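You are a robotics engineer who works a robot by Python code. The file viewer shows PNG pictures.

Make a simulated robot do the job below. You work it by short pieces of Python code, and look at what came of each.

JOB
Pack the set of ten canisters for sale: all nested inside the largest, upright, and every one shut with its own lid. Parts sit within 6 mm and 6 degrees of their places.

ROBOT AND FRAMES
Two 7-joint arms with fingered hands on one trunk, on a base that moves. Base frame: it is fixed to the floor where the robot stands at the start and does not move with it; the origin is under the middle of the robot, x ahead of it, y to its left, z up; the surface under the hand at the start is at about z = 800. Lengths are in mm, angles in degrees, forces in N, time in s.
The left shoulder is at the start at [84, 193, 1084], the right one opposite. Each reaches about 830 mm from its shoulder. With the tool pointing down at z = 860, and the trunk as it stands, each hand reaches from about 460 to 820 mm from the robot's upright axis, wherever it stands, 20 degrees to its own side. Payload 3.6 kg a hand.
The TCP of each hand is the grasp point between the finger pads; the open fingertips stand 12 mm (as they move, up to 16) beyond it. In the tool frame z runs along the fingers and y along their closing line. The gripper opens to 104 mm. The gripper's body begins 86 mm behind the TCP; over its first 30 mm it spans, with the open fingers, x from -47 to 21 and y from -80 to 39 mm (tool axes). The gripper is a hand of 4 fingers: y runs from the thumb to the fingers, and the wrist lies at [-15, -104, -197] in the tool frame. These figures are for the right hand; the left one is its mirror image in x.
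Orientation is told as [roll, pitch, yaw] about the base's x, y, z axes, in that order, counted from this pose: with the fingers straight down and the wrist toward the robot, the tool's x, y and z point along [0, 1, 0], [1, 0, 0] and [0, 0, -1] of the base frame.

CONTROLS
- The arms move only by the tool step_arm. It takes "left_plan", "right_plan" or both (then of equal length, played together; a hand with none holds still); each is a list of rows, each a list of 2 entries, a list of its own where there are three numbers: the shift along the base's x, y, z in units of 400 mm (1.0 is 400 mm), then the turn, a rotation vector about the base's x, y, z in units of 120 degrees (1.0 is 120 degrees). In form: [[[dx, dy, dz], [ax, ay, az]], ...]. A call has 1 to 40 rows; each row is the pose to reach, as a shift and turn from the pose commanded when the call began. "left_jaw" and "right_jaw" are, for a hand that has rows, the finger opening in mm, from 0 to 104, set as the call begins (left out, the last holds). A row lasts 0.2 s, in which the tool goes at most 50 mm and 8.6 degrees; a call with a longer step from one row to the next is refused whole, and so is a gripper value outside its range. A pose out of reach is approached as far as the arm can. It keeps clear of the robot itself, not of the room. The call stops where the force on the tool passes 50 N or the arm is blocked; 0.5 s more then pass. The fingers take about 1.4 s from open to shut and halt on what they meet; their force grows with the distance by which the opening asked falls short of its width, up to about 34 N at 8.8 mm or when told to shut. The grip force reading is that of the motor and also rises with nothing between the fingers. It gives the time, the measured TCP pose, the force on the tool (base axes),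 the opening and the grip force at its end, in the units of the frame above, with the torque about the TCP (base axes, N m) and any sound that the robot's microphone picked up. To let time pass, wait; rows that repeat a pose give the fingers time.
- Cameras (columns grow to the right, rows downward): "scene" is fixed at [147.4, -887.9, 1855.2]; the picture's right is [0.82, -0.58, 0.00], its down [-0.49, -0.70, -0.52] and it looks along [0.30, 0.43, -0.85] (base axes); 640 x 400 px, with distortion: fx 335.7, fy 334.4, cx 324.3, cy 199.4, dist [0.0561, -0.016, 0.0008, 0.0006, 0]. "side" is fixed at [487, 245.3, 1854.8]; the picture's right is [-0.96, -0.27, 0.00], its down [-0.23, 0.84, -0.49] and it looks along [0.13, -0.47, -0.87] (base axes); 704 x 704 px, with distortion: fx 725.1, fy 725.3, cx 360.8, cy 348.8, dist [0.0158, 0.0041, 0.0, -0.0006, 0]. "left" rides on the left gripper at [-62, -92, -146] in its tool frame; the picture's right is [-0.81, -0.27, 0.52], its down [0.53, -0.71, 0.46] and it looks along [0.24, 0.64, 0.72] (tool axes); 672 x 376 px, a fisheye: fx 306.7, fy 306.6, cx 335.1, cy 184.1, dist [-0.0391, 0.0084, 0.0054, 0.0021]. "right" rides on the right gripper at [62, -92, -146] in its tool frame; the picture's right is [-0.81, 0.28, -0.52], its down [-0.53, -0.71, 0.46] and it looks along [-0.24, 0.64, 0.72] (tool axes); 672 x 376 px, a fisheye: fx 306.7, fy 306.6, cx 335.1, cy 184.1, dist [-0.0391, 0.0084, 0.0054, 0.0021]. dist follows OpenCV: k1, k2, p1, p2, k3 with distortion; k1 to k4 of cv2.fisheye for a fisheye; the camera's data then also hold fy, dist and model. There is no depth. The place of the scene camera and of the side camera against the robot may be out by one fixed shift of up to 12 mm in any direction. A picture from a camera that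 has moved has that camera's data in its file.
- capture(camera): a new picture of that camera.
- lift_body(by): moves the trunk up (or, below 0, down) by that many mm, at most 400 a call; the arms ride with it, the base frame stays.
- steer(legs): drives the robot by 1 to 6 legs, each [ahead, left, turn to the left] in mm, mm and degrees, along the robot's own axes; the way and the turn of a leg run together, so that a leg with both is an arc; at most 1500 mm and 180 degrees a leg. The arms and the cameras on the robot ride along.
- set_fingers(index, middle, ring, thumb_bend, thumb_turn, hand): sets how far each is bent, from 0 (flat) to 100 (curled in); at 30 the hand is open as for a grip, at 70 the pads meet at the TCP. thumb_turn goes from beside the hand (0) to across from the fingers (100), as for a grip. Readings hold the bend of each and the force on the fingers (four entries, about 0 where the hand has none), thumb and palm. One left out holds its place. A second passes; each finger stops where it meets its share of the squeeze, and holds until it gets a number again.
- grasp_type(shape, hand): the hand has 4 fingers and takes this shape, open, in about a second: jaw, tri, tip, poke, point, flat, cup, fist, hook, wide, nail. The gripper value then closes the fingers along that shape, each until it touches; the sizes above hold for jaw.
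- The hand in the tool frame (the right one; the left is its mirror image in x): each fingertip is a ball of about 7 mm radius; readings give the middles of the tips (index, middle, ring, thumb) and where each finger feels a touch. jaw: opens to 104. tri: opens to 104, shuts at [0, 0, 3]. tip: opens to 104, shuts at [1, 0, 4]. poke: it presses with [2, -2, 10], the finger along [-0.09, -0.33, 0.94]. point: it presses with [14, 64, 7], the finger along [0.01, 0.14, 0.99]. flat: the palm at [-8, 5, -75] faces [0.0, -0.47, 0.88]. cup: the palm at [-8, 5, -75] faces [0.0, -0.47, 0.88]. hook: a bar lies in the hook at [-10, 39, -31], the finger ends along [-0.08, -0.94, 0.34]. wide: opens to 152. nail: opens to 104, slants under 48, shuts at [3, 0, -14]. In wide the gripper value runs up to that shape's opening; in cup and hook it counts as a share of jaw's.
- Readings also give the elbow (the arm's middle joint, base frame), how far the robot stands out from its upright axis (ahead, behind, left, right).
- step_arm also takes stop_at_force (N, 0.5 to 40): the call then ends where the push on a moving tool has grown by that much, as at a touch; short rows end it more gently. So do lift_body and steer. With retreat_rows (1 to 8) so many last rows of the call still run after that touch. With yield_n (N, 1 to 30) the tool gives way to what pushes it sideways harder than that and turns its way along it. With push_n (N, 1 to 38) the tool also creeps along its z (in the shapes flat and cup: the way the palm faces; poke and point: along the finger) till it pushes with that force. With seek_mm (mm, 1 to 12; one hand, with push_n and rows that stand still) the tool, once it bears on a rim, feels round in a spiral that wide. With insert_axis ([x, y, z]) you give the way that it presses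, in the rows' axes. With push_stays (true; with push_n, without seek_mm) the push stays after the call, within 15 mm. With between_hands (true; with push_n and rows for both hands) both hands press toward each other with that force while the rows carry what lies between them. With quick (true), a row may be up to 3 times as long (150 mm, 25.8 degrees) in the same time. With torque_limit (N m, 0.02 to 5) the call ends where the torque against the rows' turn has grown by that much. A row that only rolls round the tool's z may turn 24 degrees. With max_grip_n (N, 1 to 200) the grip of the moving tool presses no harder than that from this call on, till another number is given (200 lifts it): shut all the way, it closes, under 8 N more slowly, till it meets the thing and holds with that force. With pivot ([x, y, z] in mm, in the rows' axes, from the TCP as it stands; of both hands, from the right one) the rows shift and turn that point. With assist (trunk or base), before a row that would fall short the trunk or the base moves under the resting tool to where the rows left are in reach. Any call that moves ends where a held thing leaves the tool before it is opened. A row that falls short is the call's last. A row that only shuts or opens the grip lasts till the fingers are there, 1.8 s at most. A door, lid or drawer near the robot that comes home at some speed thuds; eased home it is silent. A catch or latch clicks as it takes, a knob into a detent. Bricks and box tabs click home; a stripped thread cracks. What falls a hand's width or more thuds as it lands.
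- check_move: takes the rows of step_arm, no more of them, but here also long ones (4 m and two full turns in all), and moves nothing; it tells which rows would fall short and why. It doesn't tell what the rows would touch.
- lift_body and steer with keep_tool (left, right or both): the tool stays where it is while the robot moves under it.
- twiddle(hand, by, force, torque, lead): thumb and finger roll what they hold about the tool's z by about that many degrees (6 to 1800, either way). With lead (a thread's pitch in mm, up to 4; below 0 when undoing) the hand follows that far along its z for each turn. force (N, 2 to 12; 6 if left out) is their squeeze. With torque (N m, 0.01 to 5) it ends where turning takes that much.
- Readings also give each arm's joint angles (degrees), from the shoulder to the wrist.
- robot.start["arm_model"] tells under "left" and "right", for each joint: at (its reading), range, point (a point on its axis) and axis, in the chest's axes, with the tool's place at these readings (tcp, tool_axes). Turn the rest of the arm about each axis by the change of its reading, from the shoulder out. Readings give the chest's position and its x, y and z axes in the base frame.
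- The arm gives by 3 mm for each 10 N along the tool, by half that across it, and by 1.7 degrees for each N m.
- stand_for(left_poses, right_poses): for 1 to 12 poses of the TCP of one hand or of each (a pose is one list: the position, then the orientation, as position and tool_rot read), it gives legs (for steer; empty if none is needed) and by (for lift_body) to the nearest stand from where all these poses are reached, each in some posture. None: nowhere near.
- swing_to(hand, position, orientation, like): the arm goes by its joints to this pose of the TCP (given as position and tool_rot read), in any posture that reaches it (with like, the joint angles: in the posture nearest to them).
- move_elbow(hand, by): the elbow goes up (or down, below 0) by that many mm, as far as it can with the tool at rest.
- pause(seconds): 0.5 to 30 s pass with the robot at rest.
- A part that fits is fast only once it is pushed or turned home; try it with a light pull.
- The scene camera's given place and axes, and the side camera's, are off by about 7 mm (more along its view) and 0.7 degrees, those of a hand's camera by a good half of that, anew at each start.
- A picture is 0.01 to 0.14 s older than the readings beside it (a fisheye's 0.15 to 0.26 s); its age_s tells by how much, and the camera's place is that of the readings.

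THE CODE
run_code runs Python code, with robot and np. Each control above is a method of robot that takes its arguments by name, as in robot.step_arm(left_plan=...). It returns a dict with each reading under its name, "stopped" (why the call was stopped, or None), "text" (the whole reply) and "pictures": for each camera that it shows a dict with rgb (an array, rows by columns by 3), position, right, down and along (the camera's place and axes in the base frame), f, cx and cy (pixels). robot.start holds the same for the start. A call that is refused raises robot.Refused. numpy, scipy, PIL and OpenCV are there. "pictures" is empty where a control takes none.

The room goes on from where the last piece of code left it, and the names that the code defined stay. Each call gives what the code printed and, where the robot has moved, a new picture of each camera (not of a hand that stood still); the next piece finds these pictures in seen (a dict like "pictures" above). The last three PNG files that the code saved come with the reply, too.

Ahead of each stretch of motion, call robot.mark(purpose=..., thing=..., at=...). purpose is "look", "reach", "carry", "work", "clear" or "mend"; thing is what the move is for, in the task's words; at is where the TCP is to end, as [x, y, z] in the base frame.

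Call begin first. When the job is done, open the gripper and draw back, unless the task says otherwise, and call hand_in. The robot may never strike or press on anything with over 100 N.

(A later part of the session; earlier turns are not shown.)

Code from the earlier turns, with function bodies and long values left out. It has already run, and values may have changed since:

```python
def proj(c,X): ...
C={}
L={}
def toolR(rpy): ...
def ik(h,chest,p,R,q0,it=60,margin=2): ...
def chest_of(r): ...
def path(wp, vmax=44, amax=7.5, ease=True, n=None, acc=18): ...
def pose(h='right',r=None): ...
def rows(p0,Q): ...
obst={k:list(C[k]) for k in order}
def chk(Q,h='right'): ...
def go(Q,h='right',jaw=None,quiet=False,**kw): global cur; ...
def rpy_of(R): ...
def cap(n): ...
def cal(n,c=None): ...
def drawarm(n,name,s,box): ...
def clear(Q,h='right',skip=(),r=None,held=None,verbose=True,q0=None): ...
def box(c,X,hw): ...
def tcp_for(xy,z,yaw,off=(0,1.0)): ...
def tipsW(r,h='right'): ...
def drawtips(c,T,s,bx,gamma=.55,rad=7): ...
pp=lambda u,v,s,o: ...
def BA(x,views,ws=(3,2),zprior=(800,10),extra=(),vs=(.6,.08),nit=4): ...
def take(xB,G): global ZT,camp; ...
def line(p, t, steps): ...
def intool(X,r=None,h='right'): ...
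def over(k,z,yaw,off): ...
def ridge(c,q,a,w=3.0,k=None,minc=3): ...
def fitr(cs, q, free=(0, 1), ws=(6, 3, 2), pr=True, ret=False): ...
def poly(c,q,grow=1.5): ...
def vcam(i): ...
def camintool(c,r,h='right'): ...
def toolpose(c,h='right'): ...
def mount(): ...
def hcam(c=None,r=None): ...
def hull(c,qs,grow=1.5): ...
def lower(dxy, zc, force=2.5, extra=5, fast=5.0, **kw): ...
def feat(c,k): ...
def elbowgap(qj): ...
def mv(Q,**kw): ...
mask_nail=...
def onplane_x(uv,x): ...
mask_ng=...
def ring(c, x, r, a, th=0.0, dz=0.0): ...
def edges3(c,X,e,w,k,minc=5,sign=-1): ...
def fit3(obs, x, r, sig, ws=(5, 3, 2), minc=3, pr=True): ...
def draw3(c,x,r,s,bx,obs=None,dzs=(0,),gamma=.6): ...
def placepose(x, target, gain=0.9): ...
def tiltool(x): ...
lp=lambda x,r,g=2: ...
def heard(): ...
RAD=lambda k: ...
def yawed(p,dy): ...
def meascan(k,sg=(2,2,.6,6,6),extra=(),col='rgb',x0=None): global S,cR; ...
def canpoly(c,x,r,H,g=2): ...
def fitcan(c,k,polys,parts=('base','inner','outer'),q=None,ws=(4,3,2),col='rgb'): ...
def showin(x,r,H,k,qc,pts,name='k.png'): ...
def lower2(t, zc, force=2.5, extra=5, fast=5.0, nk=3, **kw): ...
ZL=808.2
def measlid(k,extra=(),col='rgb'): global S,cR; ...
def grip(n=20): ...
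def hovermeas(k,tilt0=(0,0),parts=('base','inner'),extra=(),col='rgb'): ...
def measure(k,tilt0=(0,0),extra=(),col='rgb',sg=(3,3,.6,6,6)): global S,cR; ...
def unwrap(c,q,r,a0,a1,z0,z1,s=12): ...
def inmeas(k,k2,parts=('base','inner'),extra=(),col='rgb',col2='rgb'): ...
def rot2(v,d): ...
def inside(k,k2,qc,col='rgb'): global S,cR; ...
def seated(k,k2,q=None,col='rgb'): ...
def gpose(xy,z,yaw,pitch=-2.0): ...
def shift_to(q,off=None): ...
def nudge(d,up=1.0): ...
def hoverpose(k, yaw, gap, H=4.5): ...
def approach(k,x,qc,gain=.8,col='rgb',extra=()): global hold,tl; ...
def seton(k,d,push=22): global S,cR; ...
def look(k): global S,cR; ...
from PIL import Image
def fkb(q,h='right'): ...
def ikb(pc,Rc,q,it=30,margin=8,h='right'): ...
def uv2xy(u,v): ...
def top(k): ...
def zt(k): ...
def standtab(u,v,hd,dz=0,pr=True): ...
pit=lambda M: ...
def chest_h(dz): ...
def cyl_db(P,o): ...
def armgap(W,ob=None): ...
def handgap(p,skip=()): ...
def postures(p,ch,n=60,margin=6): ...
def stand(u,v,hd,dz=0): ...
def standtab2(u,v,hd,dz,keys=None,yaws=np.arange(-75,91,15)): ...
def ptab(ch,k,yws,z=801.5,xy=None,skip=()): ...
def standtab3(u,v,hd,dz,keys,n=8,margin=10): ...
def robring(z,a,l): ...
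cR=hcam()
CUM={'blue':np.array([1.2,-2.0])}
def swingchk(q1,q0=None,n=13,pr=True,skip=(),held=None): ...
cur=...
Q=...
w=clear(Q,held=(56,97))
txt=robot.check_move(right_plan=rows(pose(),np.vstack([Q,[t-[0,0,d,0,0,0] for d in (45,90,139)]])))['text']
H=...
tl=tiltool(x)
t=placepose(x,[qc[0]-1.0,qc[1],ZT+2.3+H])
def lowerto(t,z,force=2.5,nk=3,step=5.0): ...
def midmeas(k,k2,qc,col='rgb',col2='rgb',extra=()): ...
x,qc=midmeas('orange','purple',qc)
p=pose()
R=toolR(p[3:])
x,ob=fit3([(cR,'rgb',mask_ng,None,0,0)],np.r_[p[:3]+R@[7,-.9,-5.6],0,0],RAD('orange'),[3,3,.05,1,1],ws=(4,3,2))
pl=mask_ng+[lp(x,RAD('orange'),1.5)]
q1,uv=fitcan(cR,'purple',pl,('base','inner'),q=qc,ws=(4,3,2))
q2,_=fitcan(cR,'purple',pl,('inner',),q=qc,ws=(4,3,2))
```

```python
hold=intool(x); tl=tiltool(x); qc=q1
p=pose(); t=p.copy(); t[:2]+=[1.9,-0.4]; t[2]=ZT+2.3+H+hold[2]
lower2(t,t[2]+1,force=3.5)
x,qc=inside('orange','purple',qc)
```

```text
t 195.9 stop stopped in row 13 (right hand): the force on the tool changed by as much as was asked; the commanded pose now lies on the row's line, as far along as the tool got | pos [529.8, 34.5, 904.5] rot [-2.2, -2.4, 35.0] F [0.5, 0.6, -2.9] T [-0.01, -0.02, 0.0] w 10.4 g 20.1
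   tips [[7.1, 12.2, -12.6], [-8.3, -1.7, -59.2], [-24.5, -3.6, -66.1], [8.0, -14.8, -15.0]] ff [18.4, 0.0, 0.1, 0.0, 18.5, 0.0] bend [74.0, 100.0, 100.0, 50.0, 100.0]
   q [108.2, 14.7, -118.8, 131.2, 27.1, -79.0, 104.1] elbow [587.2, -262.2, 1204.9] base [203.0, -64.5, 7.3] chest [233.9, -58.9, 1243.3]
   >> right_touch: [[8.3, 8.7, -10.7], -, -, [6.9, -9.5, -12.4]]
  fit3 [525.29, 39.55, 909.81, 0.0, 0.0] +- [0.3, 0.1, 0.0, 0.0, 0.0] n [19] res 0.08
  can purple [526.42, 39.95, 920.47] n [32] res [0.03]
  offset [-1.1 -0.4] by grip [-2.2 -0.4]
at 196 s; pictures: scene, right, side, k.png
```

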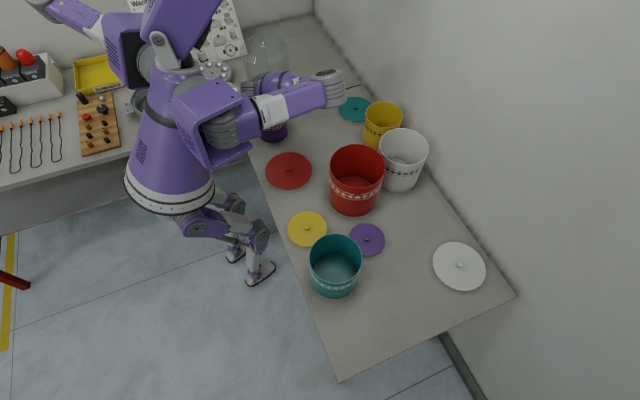

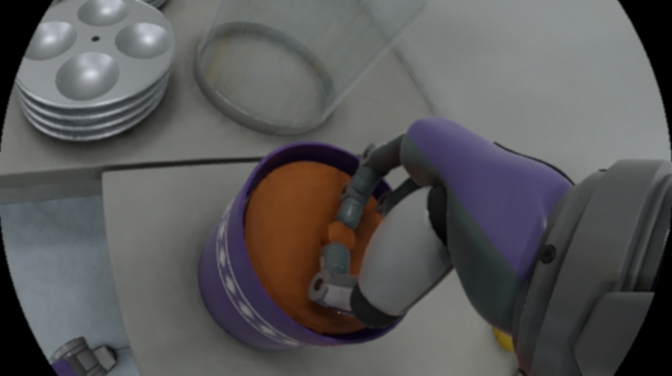

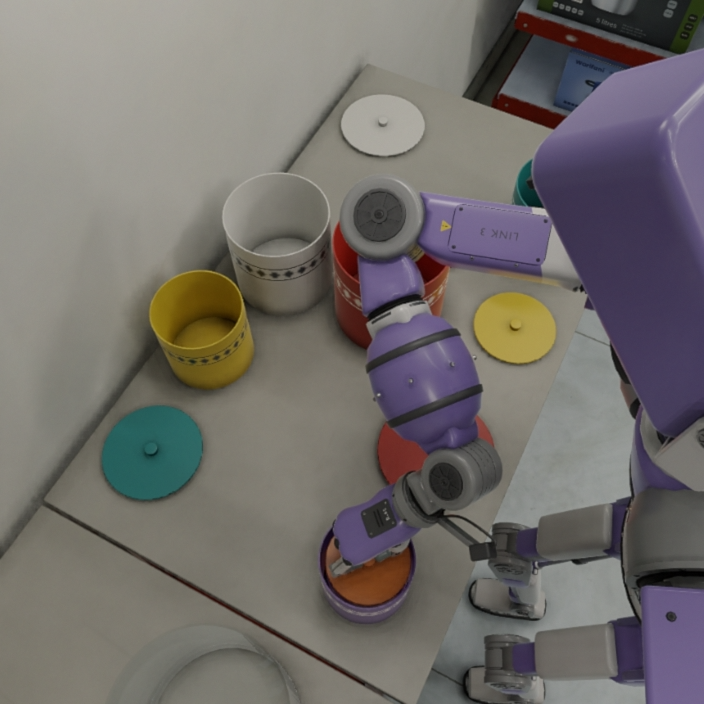

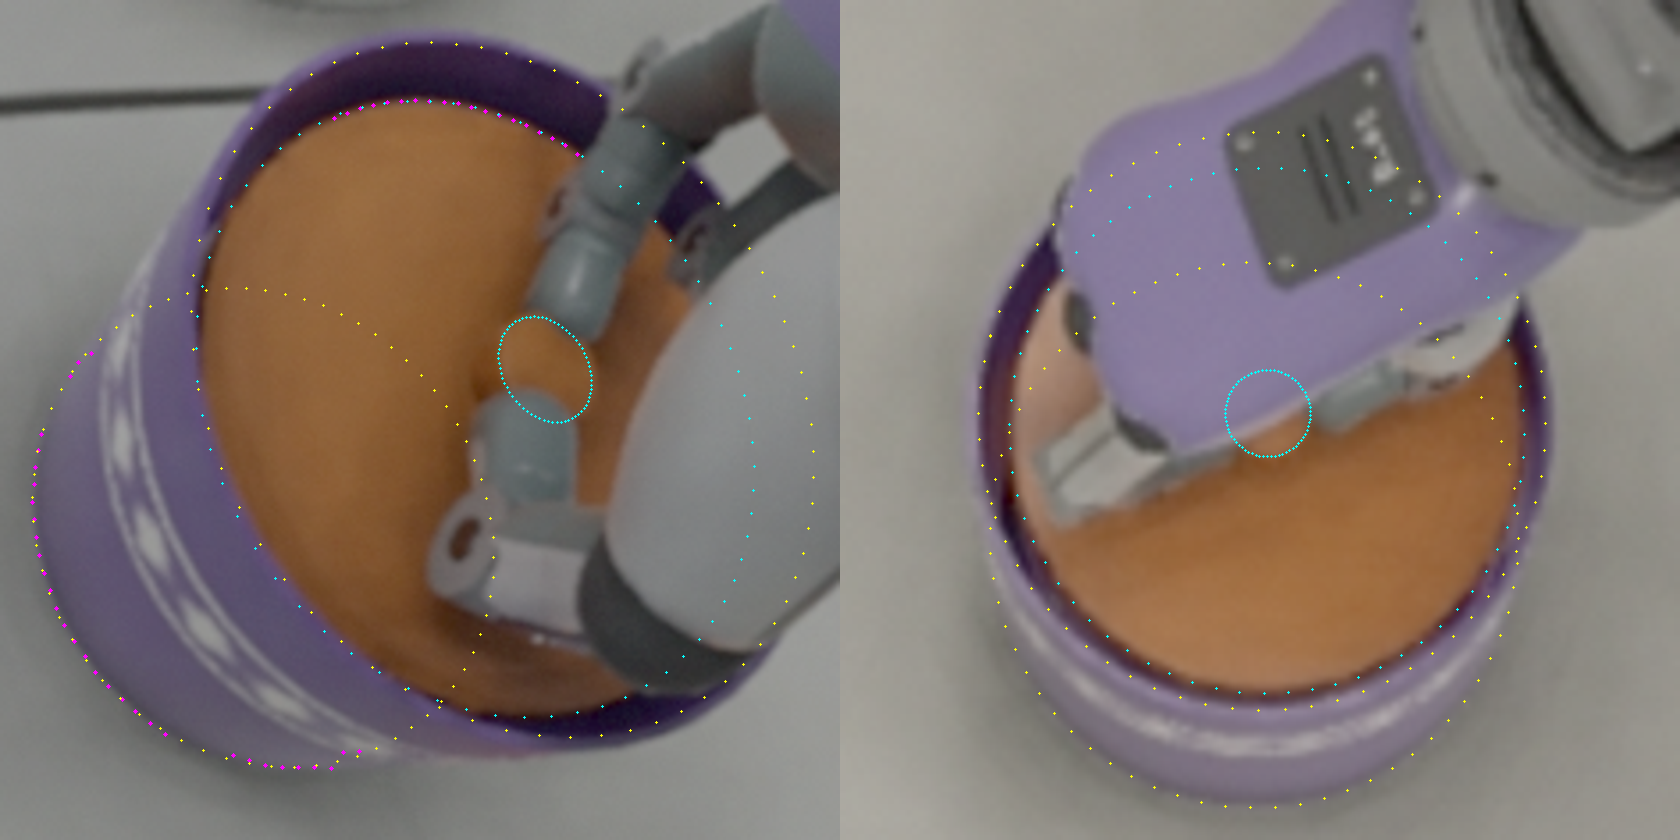

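```python
p=pose()
robot.mark(purpose='clear',thing='orange canister in the purple canister',at=[float(a) for a in p[:3]+[0,0,60]])
go([p-[0,0,1.5,0,0,0]]*2,quiet=True); print(pose(),cur['right_force'])
p=pose(); go([p]*3,jaw=20,quiet=True); print(cur['right_width'],cur['right_finger forces'],cur['right_force'])
p=pose(); mv(path([p,p+[0,0,62,0,0,0]],acc=9),jaw=26)
cR=hcam(); S=cal('side')
x,qc=seated('orange','purple',qc)
```

```text
[529.4  35.  904.4  -2.   -2.4  34.9] [1.0, -0.4, 0.3]
20.6 [0.0, 0.0, 0.0, 0.0, 0.0, 0.1] [0.1, -0.7, -0.7]
t 199.7 stop None | pos [528.9, 35.8, 963.7] rot [-2.0, -2.4, 34.9] F [-0.2, 1.5, -0.2] T [-0.05, 0.0, -0.02] w 25.6 g 0.1
   tips [[2.0, 19.3, -13.4], [-8.3, -4.3, -46.7], [-24.9, -6.1, -55.3], [2.5, -21.0, -15.4]] ff [0.1, 0.0, 0.0, 0.1, 0.1, 0.1] bend [71.0, 93.0, 95.0, 50.0, 100.0]
   q [114.7, 16.3, -111.1, 135.7, 37.8, -81.0, 101.4] elbow [592.3, -269.1, 1245.3] base [203.0, -64.5, 7.3] chest [232.2, -59.0, 1243.5]
  can purple [525.56, 40.73, 920.47] n [33, 43] res [-0.7, -0.18]
  fit3 [525.93, 40.88, 908.13, -0.0, -0.0] +- [0.1, 0.1, 0.0, 0.0, 0.0] n [36] res 0.07
  offset [0.4 0.1]
at 200 s; pictures: scene, right, side, k.png
```

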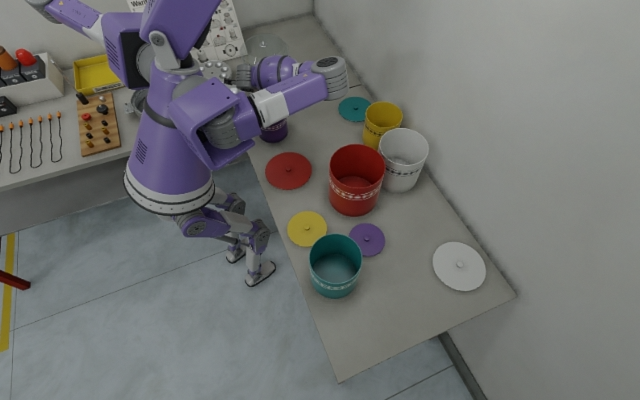

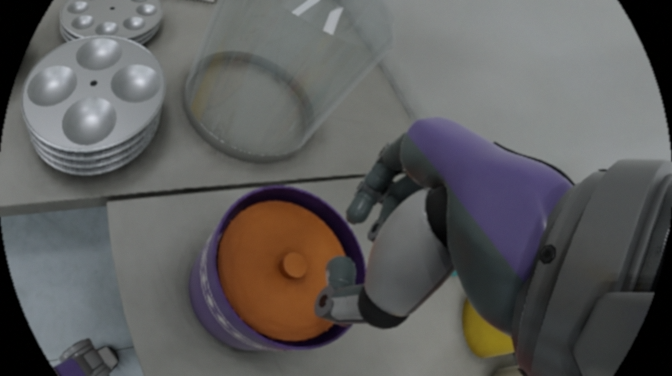

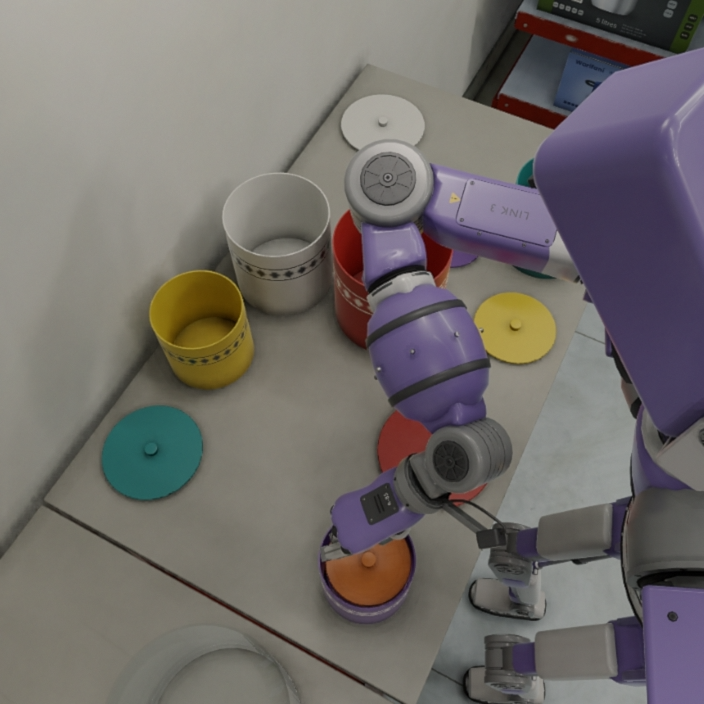

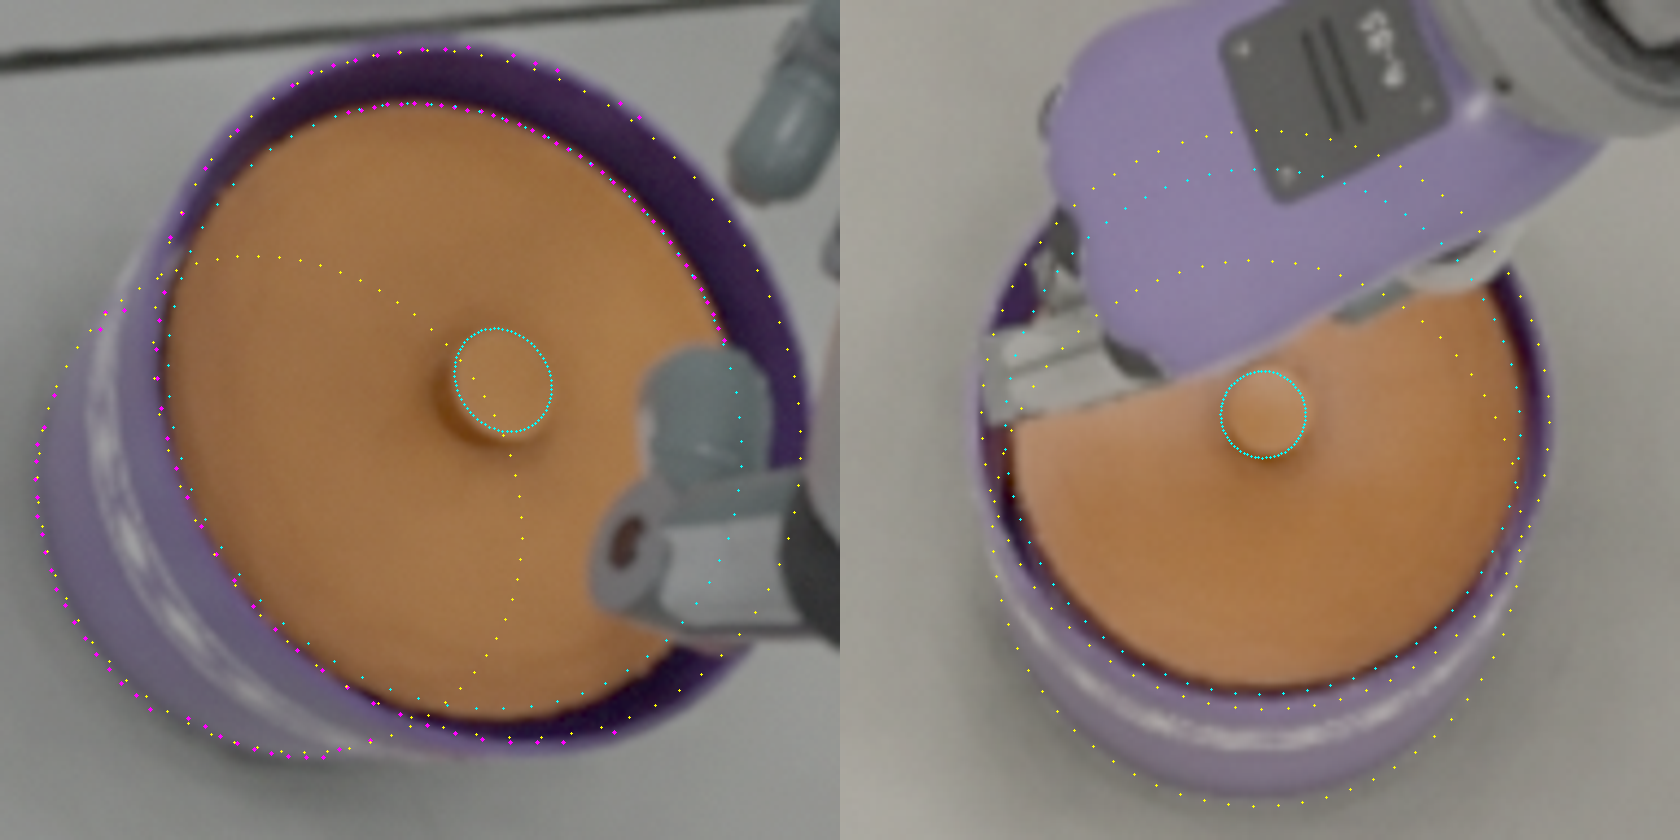

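```python
C['purple'][:2]=[526.0,40.3]; obst['purple'][:2]=[526.0,40.3]
CUM={k:rot2(v,27)+[-.5,0] for k,v in CUM.items()}; CUM['orange']=np.array([-.5,0]); print(CUM)
ch=chest_of(cur); p=pose()
for yw in (90,96,102): print(yw,handgap(gpose(L['purple'],801.5,yw)))
t=gpose(L['purple'],828,96)
Q=path([p,np.r_[535,-70,1010,0,-2,42],np.r_[535,-330,1035,0,-2,70],np.r_[530,-520,1020,0,-2,90],np.r_[t[:2]+[-2,0],930,0,-2,96],t])
def trace(Q,q0=None,step=2,skip=()):
    q=np.array(cur['right_joint angles'] if q0 is None else q0); ch=chest_of(cur)
    for i,p in enumerate(Q):
        q,e,pts=ik('right',ch,p[:3],toolR(p[3:]),q,it=25,margin=0)
        if i%step==0 or i==len(Q)-1: print(i,np.round(p).astype(int),'q',np.round(q).astype(int),'elb',np.round(pts[3]).astype(int),'e',round(e,1),'arm',round(armgap(pts[None])[0]),'hand',handgap(p,skip))
    return q
trace(np.vstack([Q,[t-[0,0,27,0,0,0]]])); chk(np.vstack([Q,[t-[0,0,27,0,0,0]]]))
```

```text
{'blue': array([ 1.5, -1.2]), 'pink': array([ 4.7, -0.3]), 'green': array([2.7, 1.2]), 'cream': array([2.5, 0.6]), 'orange': array([-0.5,  0. ])}
90 (25, 'teal')
96 (37, 'teal')
102 (40, 'red')
0 [530  20 972  -2  -2  36] q [ 116   20 -111  139   38  -79  100] elb [ 586 -291 1251] e 0.0 arm 196 hand (58, 'purple')
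2 [ 535  -50 1005    0   -2   40] q [ 130   38 -117  144   47  -61   87] elb [ 549 -384 1306] e 16.6 arm 215 hand (95, 'purple')
4 [ 535 -135 1020    0   -2   48] q [ 157   56 -146  144   64  -33   53] elb [ 455 -478 1350] e 30.0 arm 202 hand (147, 'purple')
6 [ 535 -221 1030    0   -2   58] q [ 168   97 -147  144   89  -55   -1] elb [ 325 -556 1205] e 10.9 arm 178 hand (100, 'red')
8 [ 535 -307 1035    0   -2   68] q [ 168  116 -134  135  102  -78  -32] elb [ 266 -541 1127] e 0.2 arm 112 hand (60, 'red')
10 [ 534 -393 1034    0   -2   77] q [ 167  118 -128  119  110  -93  -55] elb [ 256 -538 1121] e 0.0 arm 109 hand (51, 'red')
12 [ 531 -479 1027    0   -2   86] q [ 167  115 -126  100  112 -105  -77] elb [ 265 -544 1134] e 0.0 arm 118 hand (48, 'red')
14 [ 532 -552  990    0   -2   94] q [ 168  109 -135   79  111 -108 -102] elb [ 288 -550 1157] e 0.2 arm 136 hand (49, 'red')
16 [ 535 -572  907    0   -2   96] q [ 142   93 -147   65  134  -87 -126] elb [ 327 -556 1214] e 0.0 arm 127 hand (41, 'red')
18 [ 537 -572  841    0   -2   96] q [ 114   80 -147   56  159  -77 -143] elb [ 385 -540 1215] e 0.0 arm 92 hand (40, 'red')
20 [ 537 -572  801    0   -2   96] q [  89   75 -129   47  164  -77 -148] elb [ 402 -529 1181] e 0.1 arm 59 hand (37, 'teal')
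check: right hand would fall short: row 3, 4, 5, 6, 7, 8, 9, 10, 11, 12, 13, 14, 15, 16, 17, 18, 19, 20, 21 (row 3: joint 4 at its end (1 is at the shoulder); short by 42.0 mm and 3.0 degrees; another posture of the arm reaches the last pose; with assist the robot looks for a place from which the rows are in reach)
at 200 s; pictures: scene, side
```

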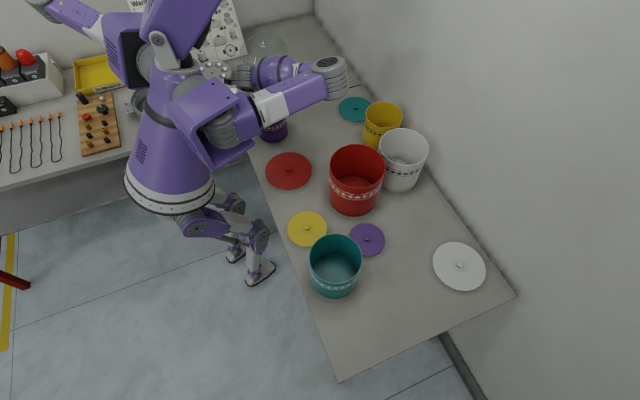

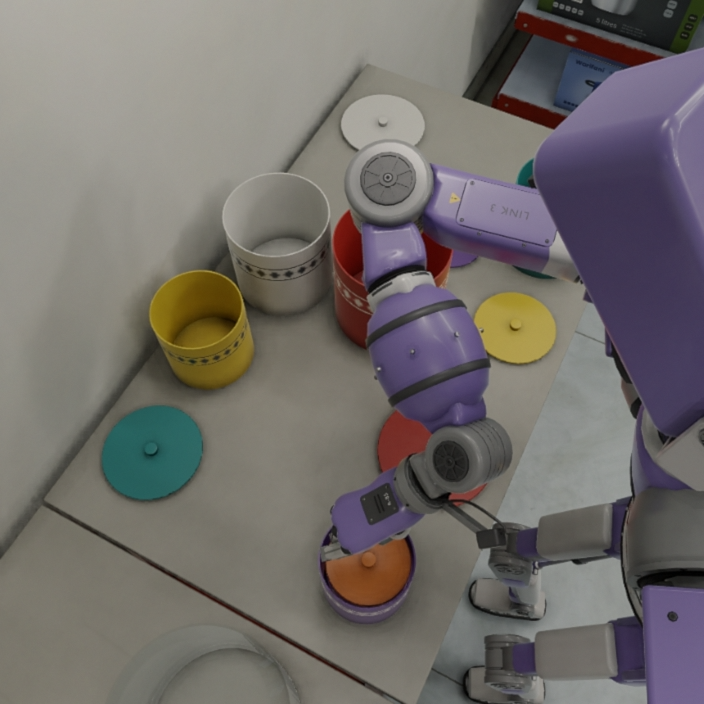

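```python
Q=path([p,np.r_[590,-50,1000,0,-2,50],np.r_[640,-250,1030,0,-2,72],np.r_[590,-480,1028,0,-2,90],np.r_[t[:2]+[4,8],960,0,-2,96],t])
trace(np.vstack([Q,[t-[0,0,27,0,0,0]]])); chk(np.vstack([Q,[t-[0,0,27,0,0,0]]]))
pg=gpose(L['purple'],801.5,96); q,W=postures(pg,ch,n=150); g=armgap(W)
for i in np.linspace(0,len(q)-1,7).astype(int): print(np.round(q[i]),np.round(W[i,3]),round(g[i]))
```

```text
0 [540  24 970  -2  -2  37] q [ 116   21 -112  137   38  -76   97] elb [ 585 -295 1253] e 0.0 arm 197 hand (56, 'purple')
2 [583 -35 996   0  -2  48] q [ 125   41 -116  137   46  -53   73] elb [ 545 -399 1285] e 0.2 arm 193 hand (86, 'purple')
4 [ 614 -113 1014    0   -2   58] q [ 139   57 -128  133   69  -34   34] elb [ 482 -473 1308] e 0.0 arm 190 hand (147, 'purple')
6 [ 635 -195 1027    0   -2   67] q [ 147   70 -134  124  105  -37  -17] elb [ 425 -518 1291] e 0.0 arm 180 hand (95, 'red')
8 [ 639 -280 1030    0   -2   75] q [ 147   82 -131  114  120  -53  -48] elb [ 380 -542 1259] e 0.1 arm 183 hand (55, 'red')
10 [ 625 -364 1030    0   -2   81] q [ 149   90 -130  104  125  -70  -67] elb [ 344 -553 1235] e 0.0 arm 179 hand (47, 'red')
12 [ 602 -446 1029    0   -2   88] q [ 151   95 -128   92  125  -86  -83] elb [ 322 -557 1218] e 0.0 arm 187 hand (46, 'red')
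14 [ 569 -522 1012    0   -2   93] q [ 150   98 -128   80  123  -98  -99] elb [ 310 -558 1208] e 0.0 arm 186 hand (42, 'red')
16 [ 540 -565  949    0   -2   96] q [ 147   98 -137   70  125  -95 -117] elb [ 309 -558 1205] e 0.1 arm 148 hand (38, 'red')
18 [ 537 -571  867    0   -2   96] q [ 124   85 -147   60  149  -79 -137] elb [ 362 -548 1222] e 0.2 arm 108 hand (39, 'red')
20 [ 537 -572  828    0   -2   96] q [ 108   77 -147   53  164  -76 -146] elb [ 396 -536 1208] e 0.0 arm 83 hand (40, 'red')
21 [ 537 -572  801    0   -2   96] q [  89   75 -129   47  164  -77 -148] elb [ 402 -529 1181] e 0.1 arm 59 hand (37, 'teal')
check: every row is in reach
[  25.   56.   14.   47.   83. -105. -130.] [ 348. -502. 1068.] 11
[  25.   68.  -17.   47.  112.  -91. -132.] [ 349. -526. 1114.] 28
[  34.   73.  -39.   47.  126.  -86. -135.] [ 359. -533. 1136.] 37
[  67.   77.  -93.   47.  149.  -79. -142.] [ 382. -534. 1166.] 51
[  82.   76. -116.   47.  158.  -78. -146.] [ 394. -531. 1176.] 56
[  82.   76. -116.   47.  158.  -77. -146.] [ 394. -531. 1176.] 56
[  82.   76. -116.   47.  158.  -77. -146.] [ 394. -531. 1176.] 56
at 200 s; pictures: scene, side
```

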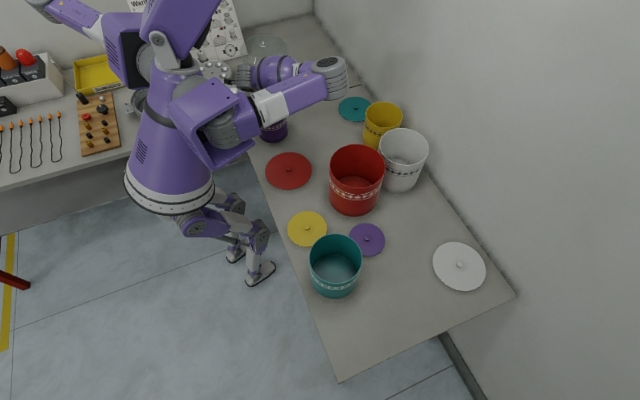

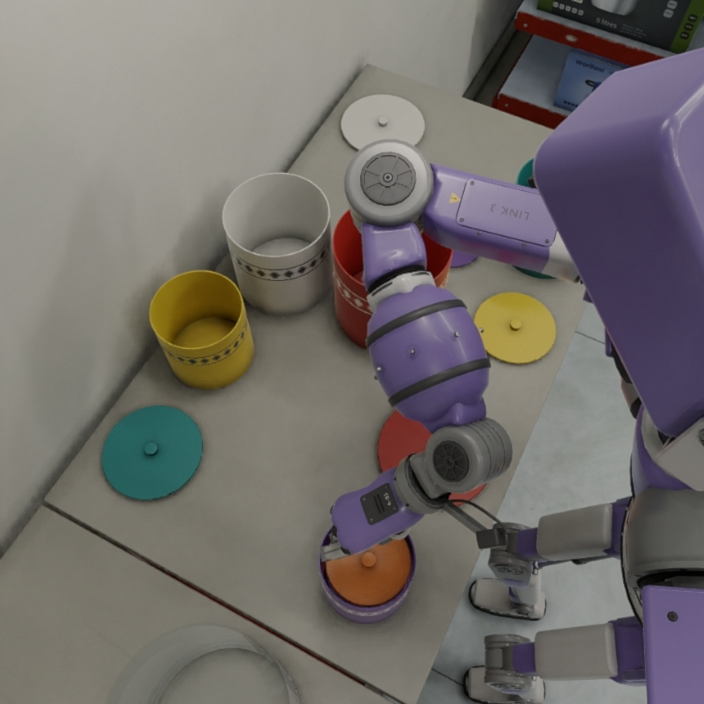

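```python
robot.mark(purpose='reach',thing='purple lid',at=[float(a) for a in pg[:3]])
t=gpose(L['purple'],875,96)
Q=path([p,np.r_[590,-50,1000,0,-2,50],np.r_[640,-250,1030,0,-2,72],np.r_[590,-480,1028,0,-2,90],np.r_[t[:2]+[4,8],960,0,-2,96],t])
mv(Q)
x=measlid('purple'); print(x)
trace(np.array([pose()-[0,0,d,0,0,0] for d in (25,50,74)]),step=1)
```

```text
t 204.2 stop None | pos [536.4, -573.8, 875.9] rot [-0.1, -2.1, 96.2] F [-1.4, 0.5, -0.3] T [0.02, 0.02, -0.02] w 25.6 g 0.1
   tips [[2.0, 19.3, -13.4], [-8.3, -4.3, -46.7], [-24.9, -6.1, -55.3], [2.5, -21.0, -15.4]] ff [0.0, 0.0, 0.0, 0.0, 0.0, 0.1] bend [71.0, 93.0, 95.0, 50.0, 100.0]
   q [121.0, 87.0, -139.3, 60.6, 145.4, -81.5, -134.7] elbow [355.4, -548.6, 1220.1] base [203.0, -64.5, 7.3] chest [234.2, -58.8, 1243.5]
  fit3 [537.18, -570.58, 808.2, -0.0, 0.0] +- [0.1, 0.1, 0.0, 0.0, 0.0] n [96] res 0.67
  in tool [-1.   0.6 67.8] shift [2.1 3.8]
[ 537.2 -570.6  808.2   -0.     0. ]
0 [ 536 -574  851    0   -2   96] q [ 114   83 -143   57  154  -78 -141] elb [ 376 -544 1216] e 0.1 arm 97 hand (42, 'red')
1 [ 536 -574  826    0   -2   96] q [ 106   78 -144   52  164  -76 -147] elb [ 397 -536 1205] e 0.0 arm 80 hand (41, 'teal')
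2 [ 536 -574  802    0   -2   96] q [  89   75 -129   47  164  -77 -149] elb [ 402 -529 1181] e 0.1 arm 59 hand (38, 'teal')
at 204 s; pictures: scene, right, side, k.png
```

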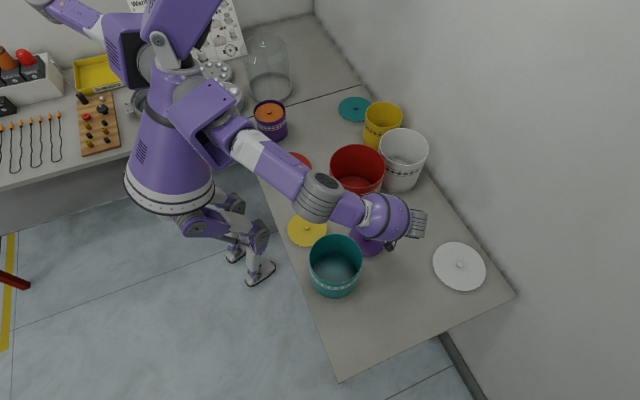

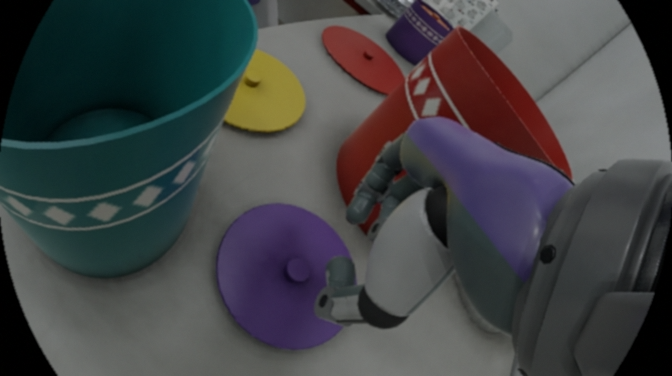

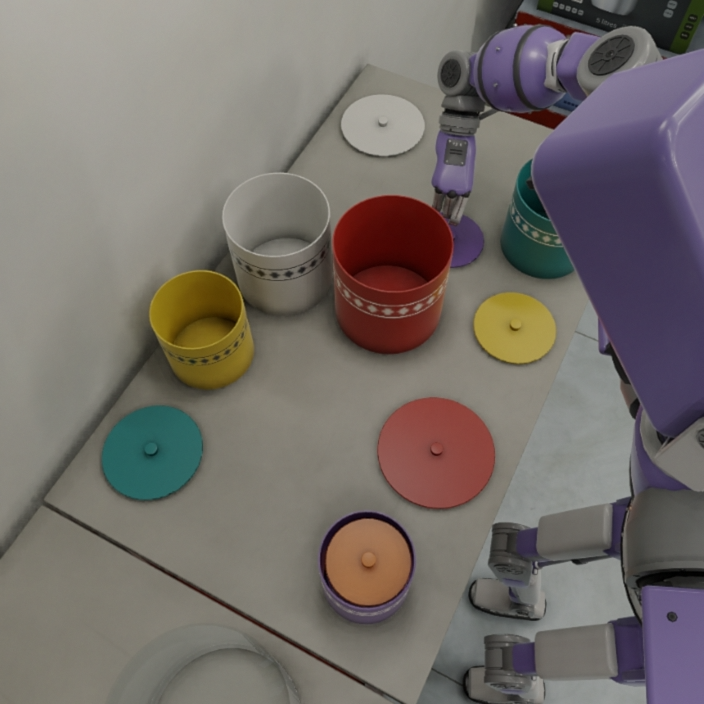

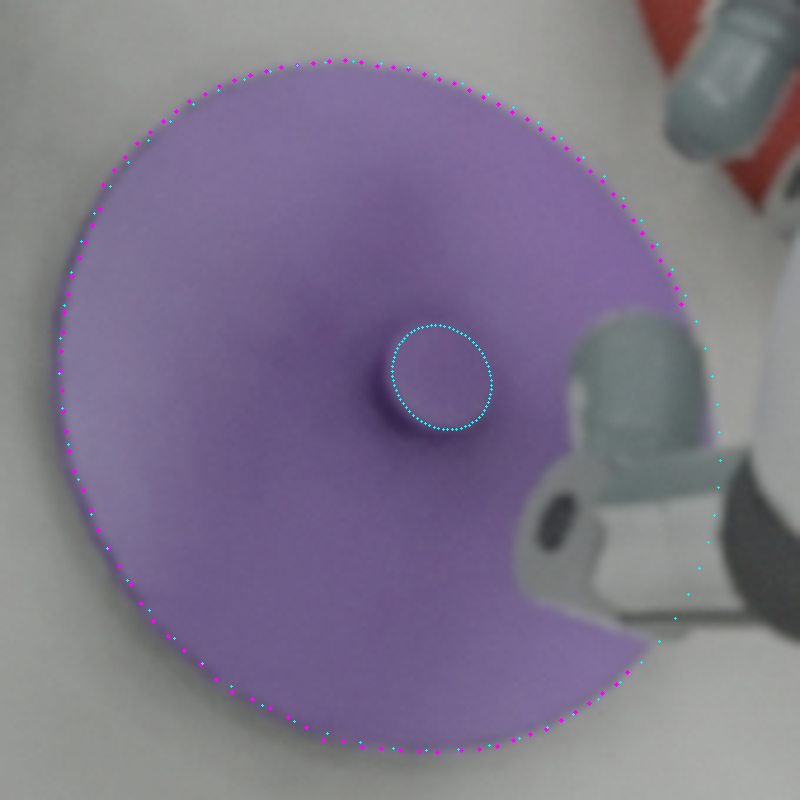

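```python
def measlid2(k,extra=(),col='rgb'):
    # as measlid, but with the height free as well
    x=measlid(k,extra,col)
    x2,ob=fit3([(cR,col,mask_nail+list(extra),None,2,0)],x,RAD(k)+.1,[5,5,3,.01,.01],ws=(3,2)); print('  free z: in tool',intool(x2),'shift',shift_to(x2)); return x,x2
x,x2=measlid2('purple')
t=gpose((x[:2]+x2[:2])/2,822,96); mv(path([pose(),t],acc=10))
L['purple'][:2]=x[:2]
x,x2=measlid2('purple')
```

```text
fit3 [537.24, -570.58, 808.2, -0.0, 0.0] +- [0.1, 0.1, 0.0, 0.0, 0.0] n [95] res 0.61
  in tool [-1.1  0.6 67.8] shift [2.1 3.8]
  fit3 [537.53, -569.93, 806.19, -0.01, 0.0] +- [0.1, 0.1, 0.2, 0.0, 0.0] n [95] res 0.47
  free z: in tool [-1.4  1.2 69.8] shift [2.4 4.4]
t 205.6 stop None | pos [539.4, -569.6, 822.2] rot [-0.2, -2.1, 96.2] F [0.3, 0.2, 0.0] T [0.0, 0.0, 0.02] w 25.6 g 0.0
   tips [[2.0, 19.3, -13.4], [-8.3, -4.3, -46.7], [-24.9, -6.1, -55.3], [2.5, -21.0, -15.4]] ff [0.0, 0.0, 0.0, 0.0, 0.1, 0.0] bend [71.0, 93.0, 95.0, 50.0, 100.0]
   q [97.6, 79.3, -129.8, 53.0, 157.7, -76.8, -143.8] elbow [388.9, -539.1, 1194.7] base [202.9, -64.5, 7.3] chest [233.9, -59.0, 1240.3]
  fit3 [539.39, -568.78, 808.2, 0.0, 0.0] +- [0.1, 0.1, 0.0, 0.0, 0.0] n [67] res 0.44
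  in tool [-0.   0.3 14. ] shift [1.3 1.4]
  fit3 [538.88, -569.17, 810.33, 0.0, 0.0] +- [0.1, 0.1, 0.2, 0.0, 0.0] n [75] res 0.41
  free z: in tool [ 0.5  0.  11.9] shift [0.8 1. ]
at 206 s; pictures: scene, right, side, k.png
```

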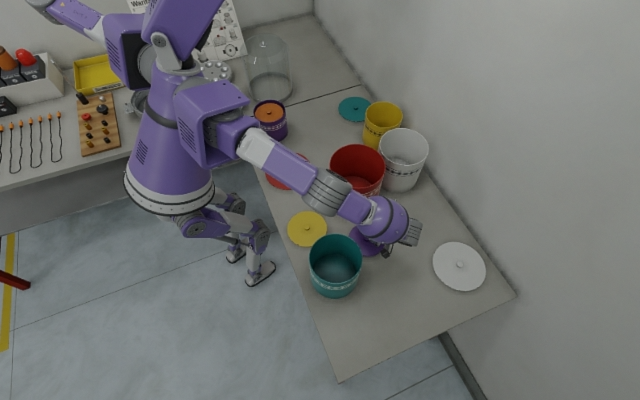

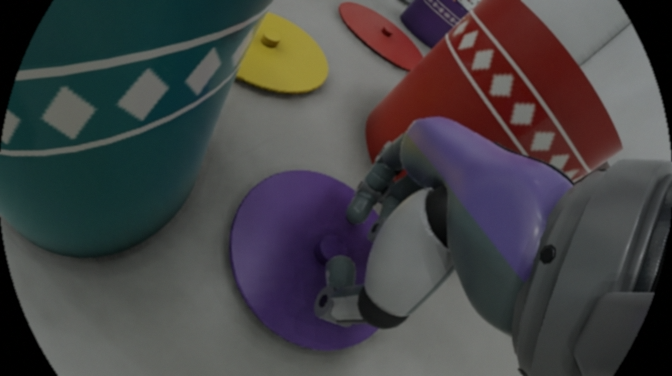

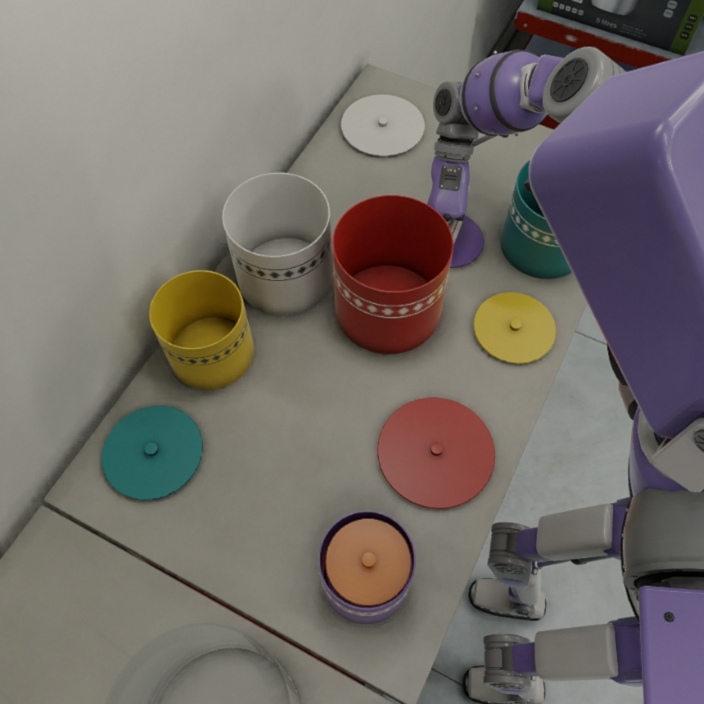

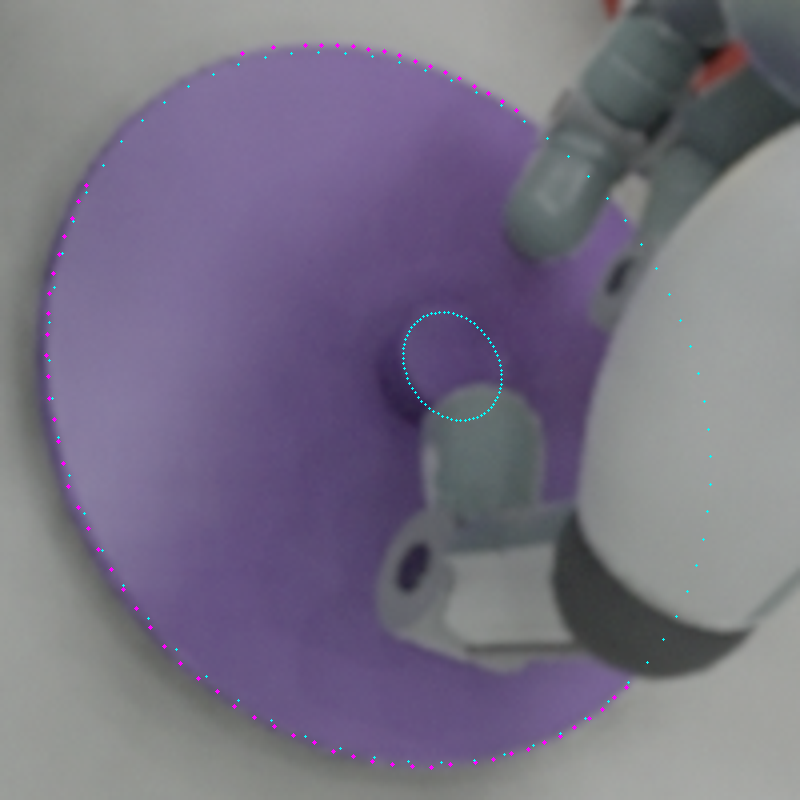

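```python
def measlid2(k,extra=(),col='c',zfix=None):
    global cR,S
    cR=hcam(); S=cal('side'); p=pose()
    x0=np.r_[L[k][:2],ZL,0,0]
    if zfix is not None: x0[2]=p[2]-zfix
    x,ob=fit3([(cR,col,mask_nail+list(extra),None,2,0)],x0,RAD(k)+.1,[5,5,3 if zfix is None else .01,.3,.3],ws=(6,3,2)); print('  in tool',intool(x),'shift',shift_to(x))
    X=proj(cR,ring(cR,x,RAD(k),np.linspace(0,6.3,20))[0]); lo=np.maximum(X.min(0)-12,0); w=int(max(X.max(0)+12-lo))
    Image.fromarray(draw3(cR,x,RAD(k),800/w,(int(lo[0]),int(lo[1]),int(lo[0])+w,int(lo[1])+w),ob[0][2])).save('k.png'); return x
xa=measlid2('purple',col='rgb'); x=measlid2('purple',col='c')
```

```text
fit3 [538.6, -569.57, 810.34, -0.93, 2.12] +- [0.1, 0.1, 0.2, 0.2, 0.3] n [80] res 0.26
  in tool [ 0.8 -0.3 11.9] shift [0.5 0.6]
  fit3 [537.96, -569.77, 810.25, -0.19, 0.06] +- [0.1, 0.1, 0.2, 0.1, 0.2] n [80] res 0.11
  in tool [ 1.5 -0.4 11.9] shift [-0.2  0.4]
at 206 s; pictures: k.png
```

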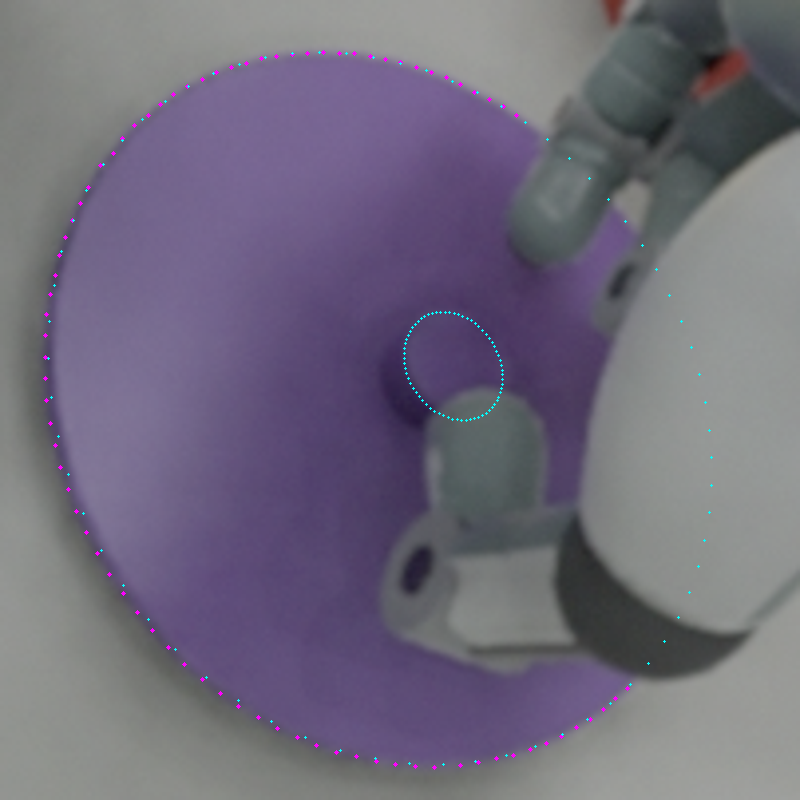

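```python
L['purple'][:2]=x[:2]
lower(shift_to(x),pose()[2]-intool(x)[2]-6.8,force=2,extra=5)
x=measlid2('purple')
```

```text
t 208.3 stop stopped in row 11 (right hand): the force on the tool changed by as much as was asked; the commanded pose now lies on the row's line, as far along as the tool got | pos [540.7, -569.0, 800.9] rot [-0.1, -2.1, 96.2] F [0.1, -0.4, 0.2] T [-0.01, -0.02, -0.02] w 25.6 g 0.2
   tips [[2.0, 19.3, -13.4], [-8.3, -4.3, -46.7], [-24.9, -6.1, -55.3], [2.5, -21.0, -15.4]] ff [0.3, 0.0, 0.0, 0.1, 0.3, 0.0] bend [71.0, 93.0, 95.0, 50.0, 100.0]
   q [80.9, 77.0, -112.6, 48.8, 155.7, -77.2, -144.3] elbow [394.0, -534.3, 1173.9] base [203.0, -64.5, 7.3] chest [233.7, -58.5, 1241.1]
   >> right_touch: [[5.6, 16.7, -6.4], -, -, -]
  fit3 [537.67, -571.58, 807.78, -0.05, 0.24] +- [0.1, 0.1, 0.2, 0.1, 0.2] n [77] res 0.15
  in tool [ 3.3 -2.  -7. ] shift [-1.8 -2. ]
at 208 s; pictures: scene, right, side, k.png
```

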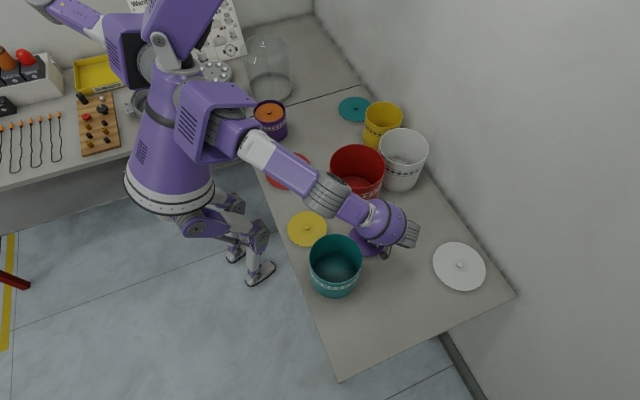

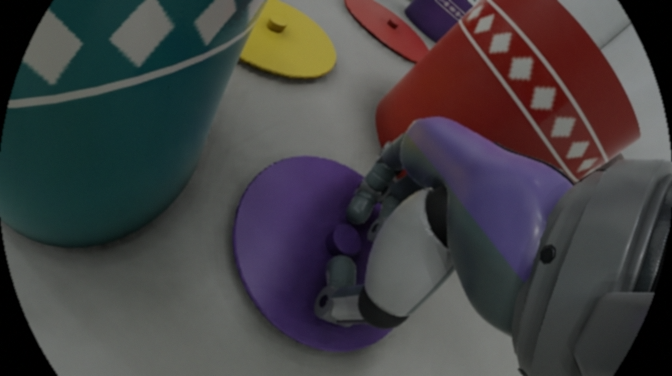

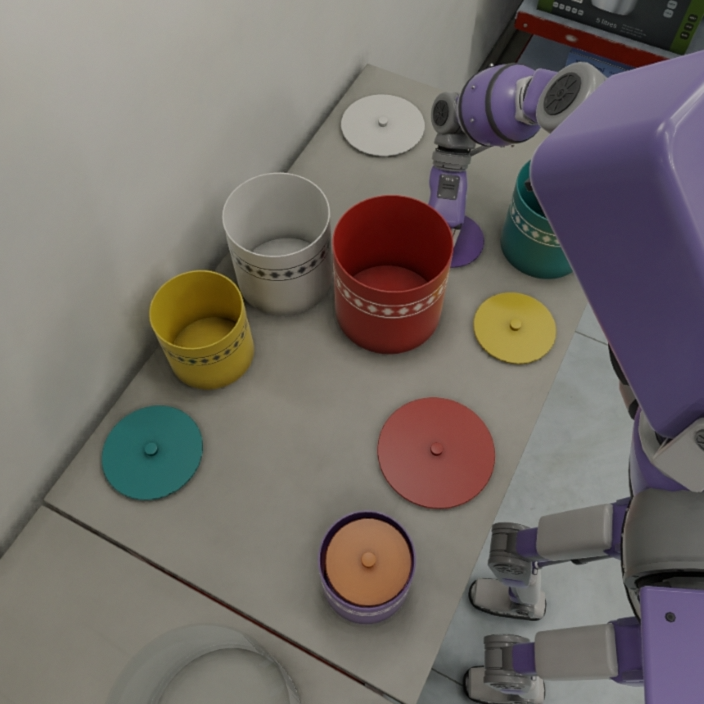

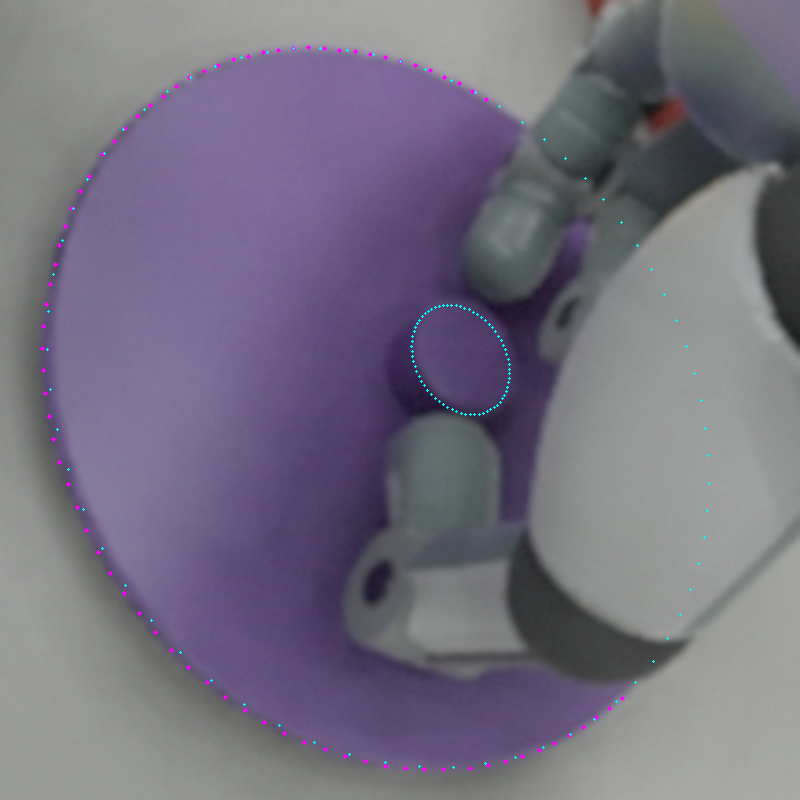

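```python
def nudge2(d,end=0.1):
    d=np.r_[d,0,0,0,0]; p=pose()
    mv([p+.4*d+[0,0,1.2,0,0,0],p+d+[0,0,1.0,0,0,0],p+d+[0,0,end,0,0,0]])
L['purple'][:2]=x[:2]
nudge2(shift_to(x)*0.9)
x=measlid2('purple')
if abs(intool(x)[0]-1.3)<0.7:
    grip(20); hold=np.array([1.5,0,-7]); x,r,ob=measure('purple',(2,0),col='c'); hold=intool(x); tl=tiltool(x)
```

```text
t 209.4 stop None | pos [538.4, -570.4, 802.1] rot [-0.1, -2.1, 96.2] F [-0.5, -0.1, -0.4] T [-0.02, -0.01, 0.0] w 25.6 g 0.1
   tips [[2.0, 19.3, -13.4], [-8.3, -4.3, -46.7], [-24.9, -6.1, -55.3], [2.5, -21.0, -15.4]] ff [0.0, 0.0, 0.1, 0.0, 0.0, 0.0] bend [71.0, 93.0, 95.0, 50.0, 100.0]
   q [77.1, 77.7, -106.4, 48.8, 153.2, -77.9, -143.5] elbow [388.4, -534.5, 1174.6] base [203.0, -64.5, 7.3] chest [234.5, -59.3, 1239.8]
  fit3 [537.05, -570.63, 808.87, -0.18, 0.24] +- [0.1, 0.1, 0.2, 0.1, 0.2] n [76] res 0.12
  in tool [ 1.4  0.2 -6.8] shift [-0.1  0.3]
t 211.4 stop None | pos [538.6, -570.3, 800.2] rot [0.2, -1.8, 96.2] F [0.3, -0.3, 2.8] T [0.08, 0.0, 0.06] w 12.1 g 19.6
   tips [[4.6, 13.1, -13.6], [-8.4, -2.8, -58.0], [-25.2, -6.1, -63.7], [1.7, -15.0, -14.3]] ff [20.7, 0.0, 0.0, 0.1, 19.4, 0.0] bend [73.0, 100.0, 100.0, 50.0, 100.0]
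   q [77.0, 77.6, -106.5, 48.7, 153.0, -77.8, -143.3] elbow [388.4, -534.5, 1174.6] base [203.0, -64.5, 7.3] chest [234.5, -59.0, 1239.8]
   >> left_mean force: [-0.08, -0.08, 0.42]
   >> right_mean force: [-0.51, 0.15, 4.08]
   >> right_touch: [[3.5, 9.9, -9.8], -, -, [2.0, -9.9, -13.0]]
  fit3 [537.62, -570.75, 807.32, -0.23, 0.2] +- [0.1, 0.1, 0.2, 0.2, 0.2] n [76] res 0.10
  in tool [ 1.1 -0.1 -7.1] tilt [2. 0.]
at 211 s; pictures: scene, right, side, k.png
```

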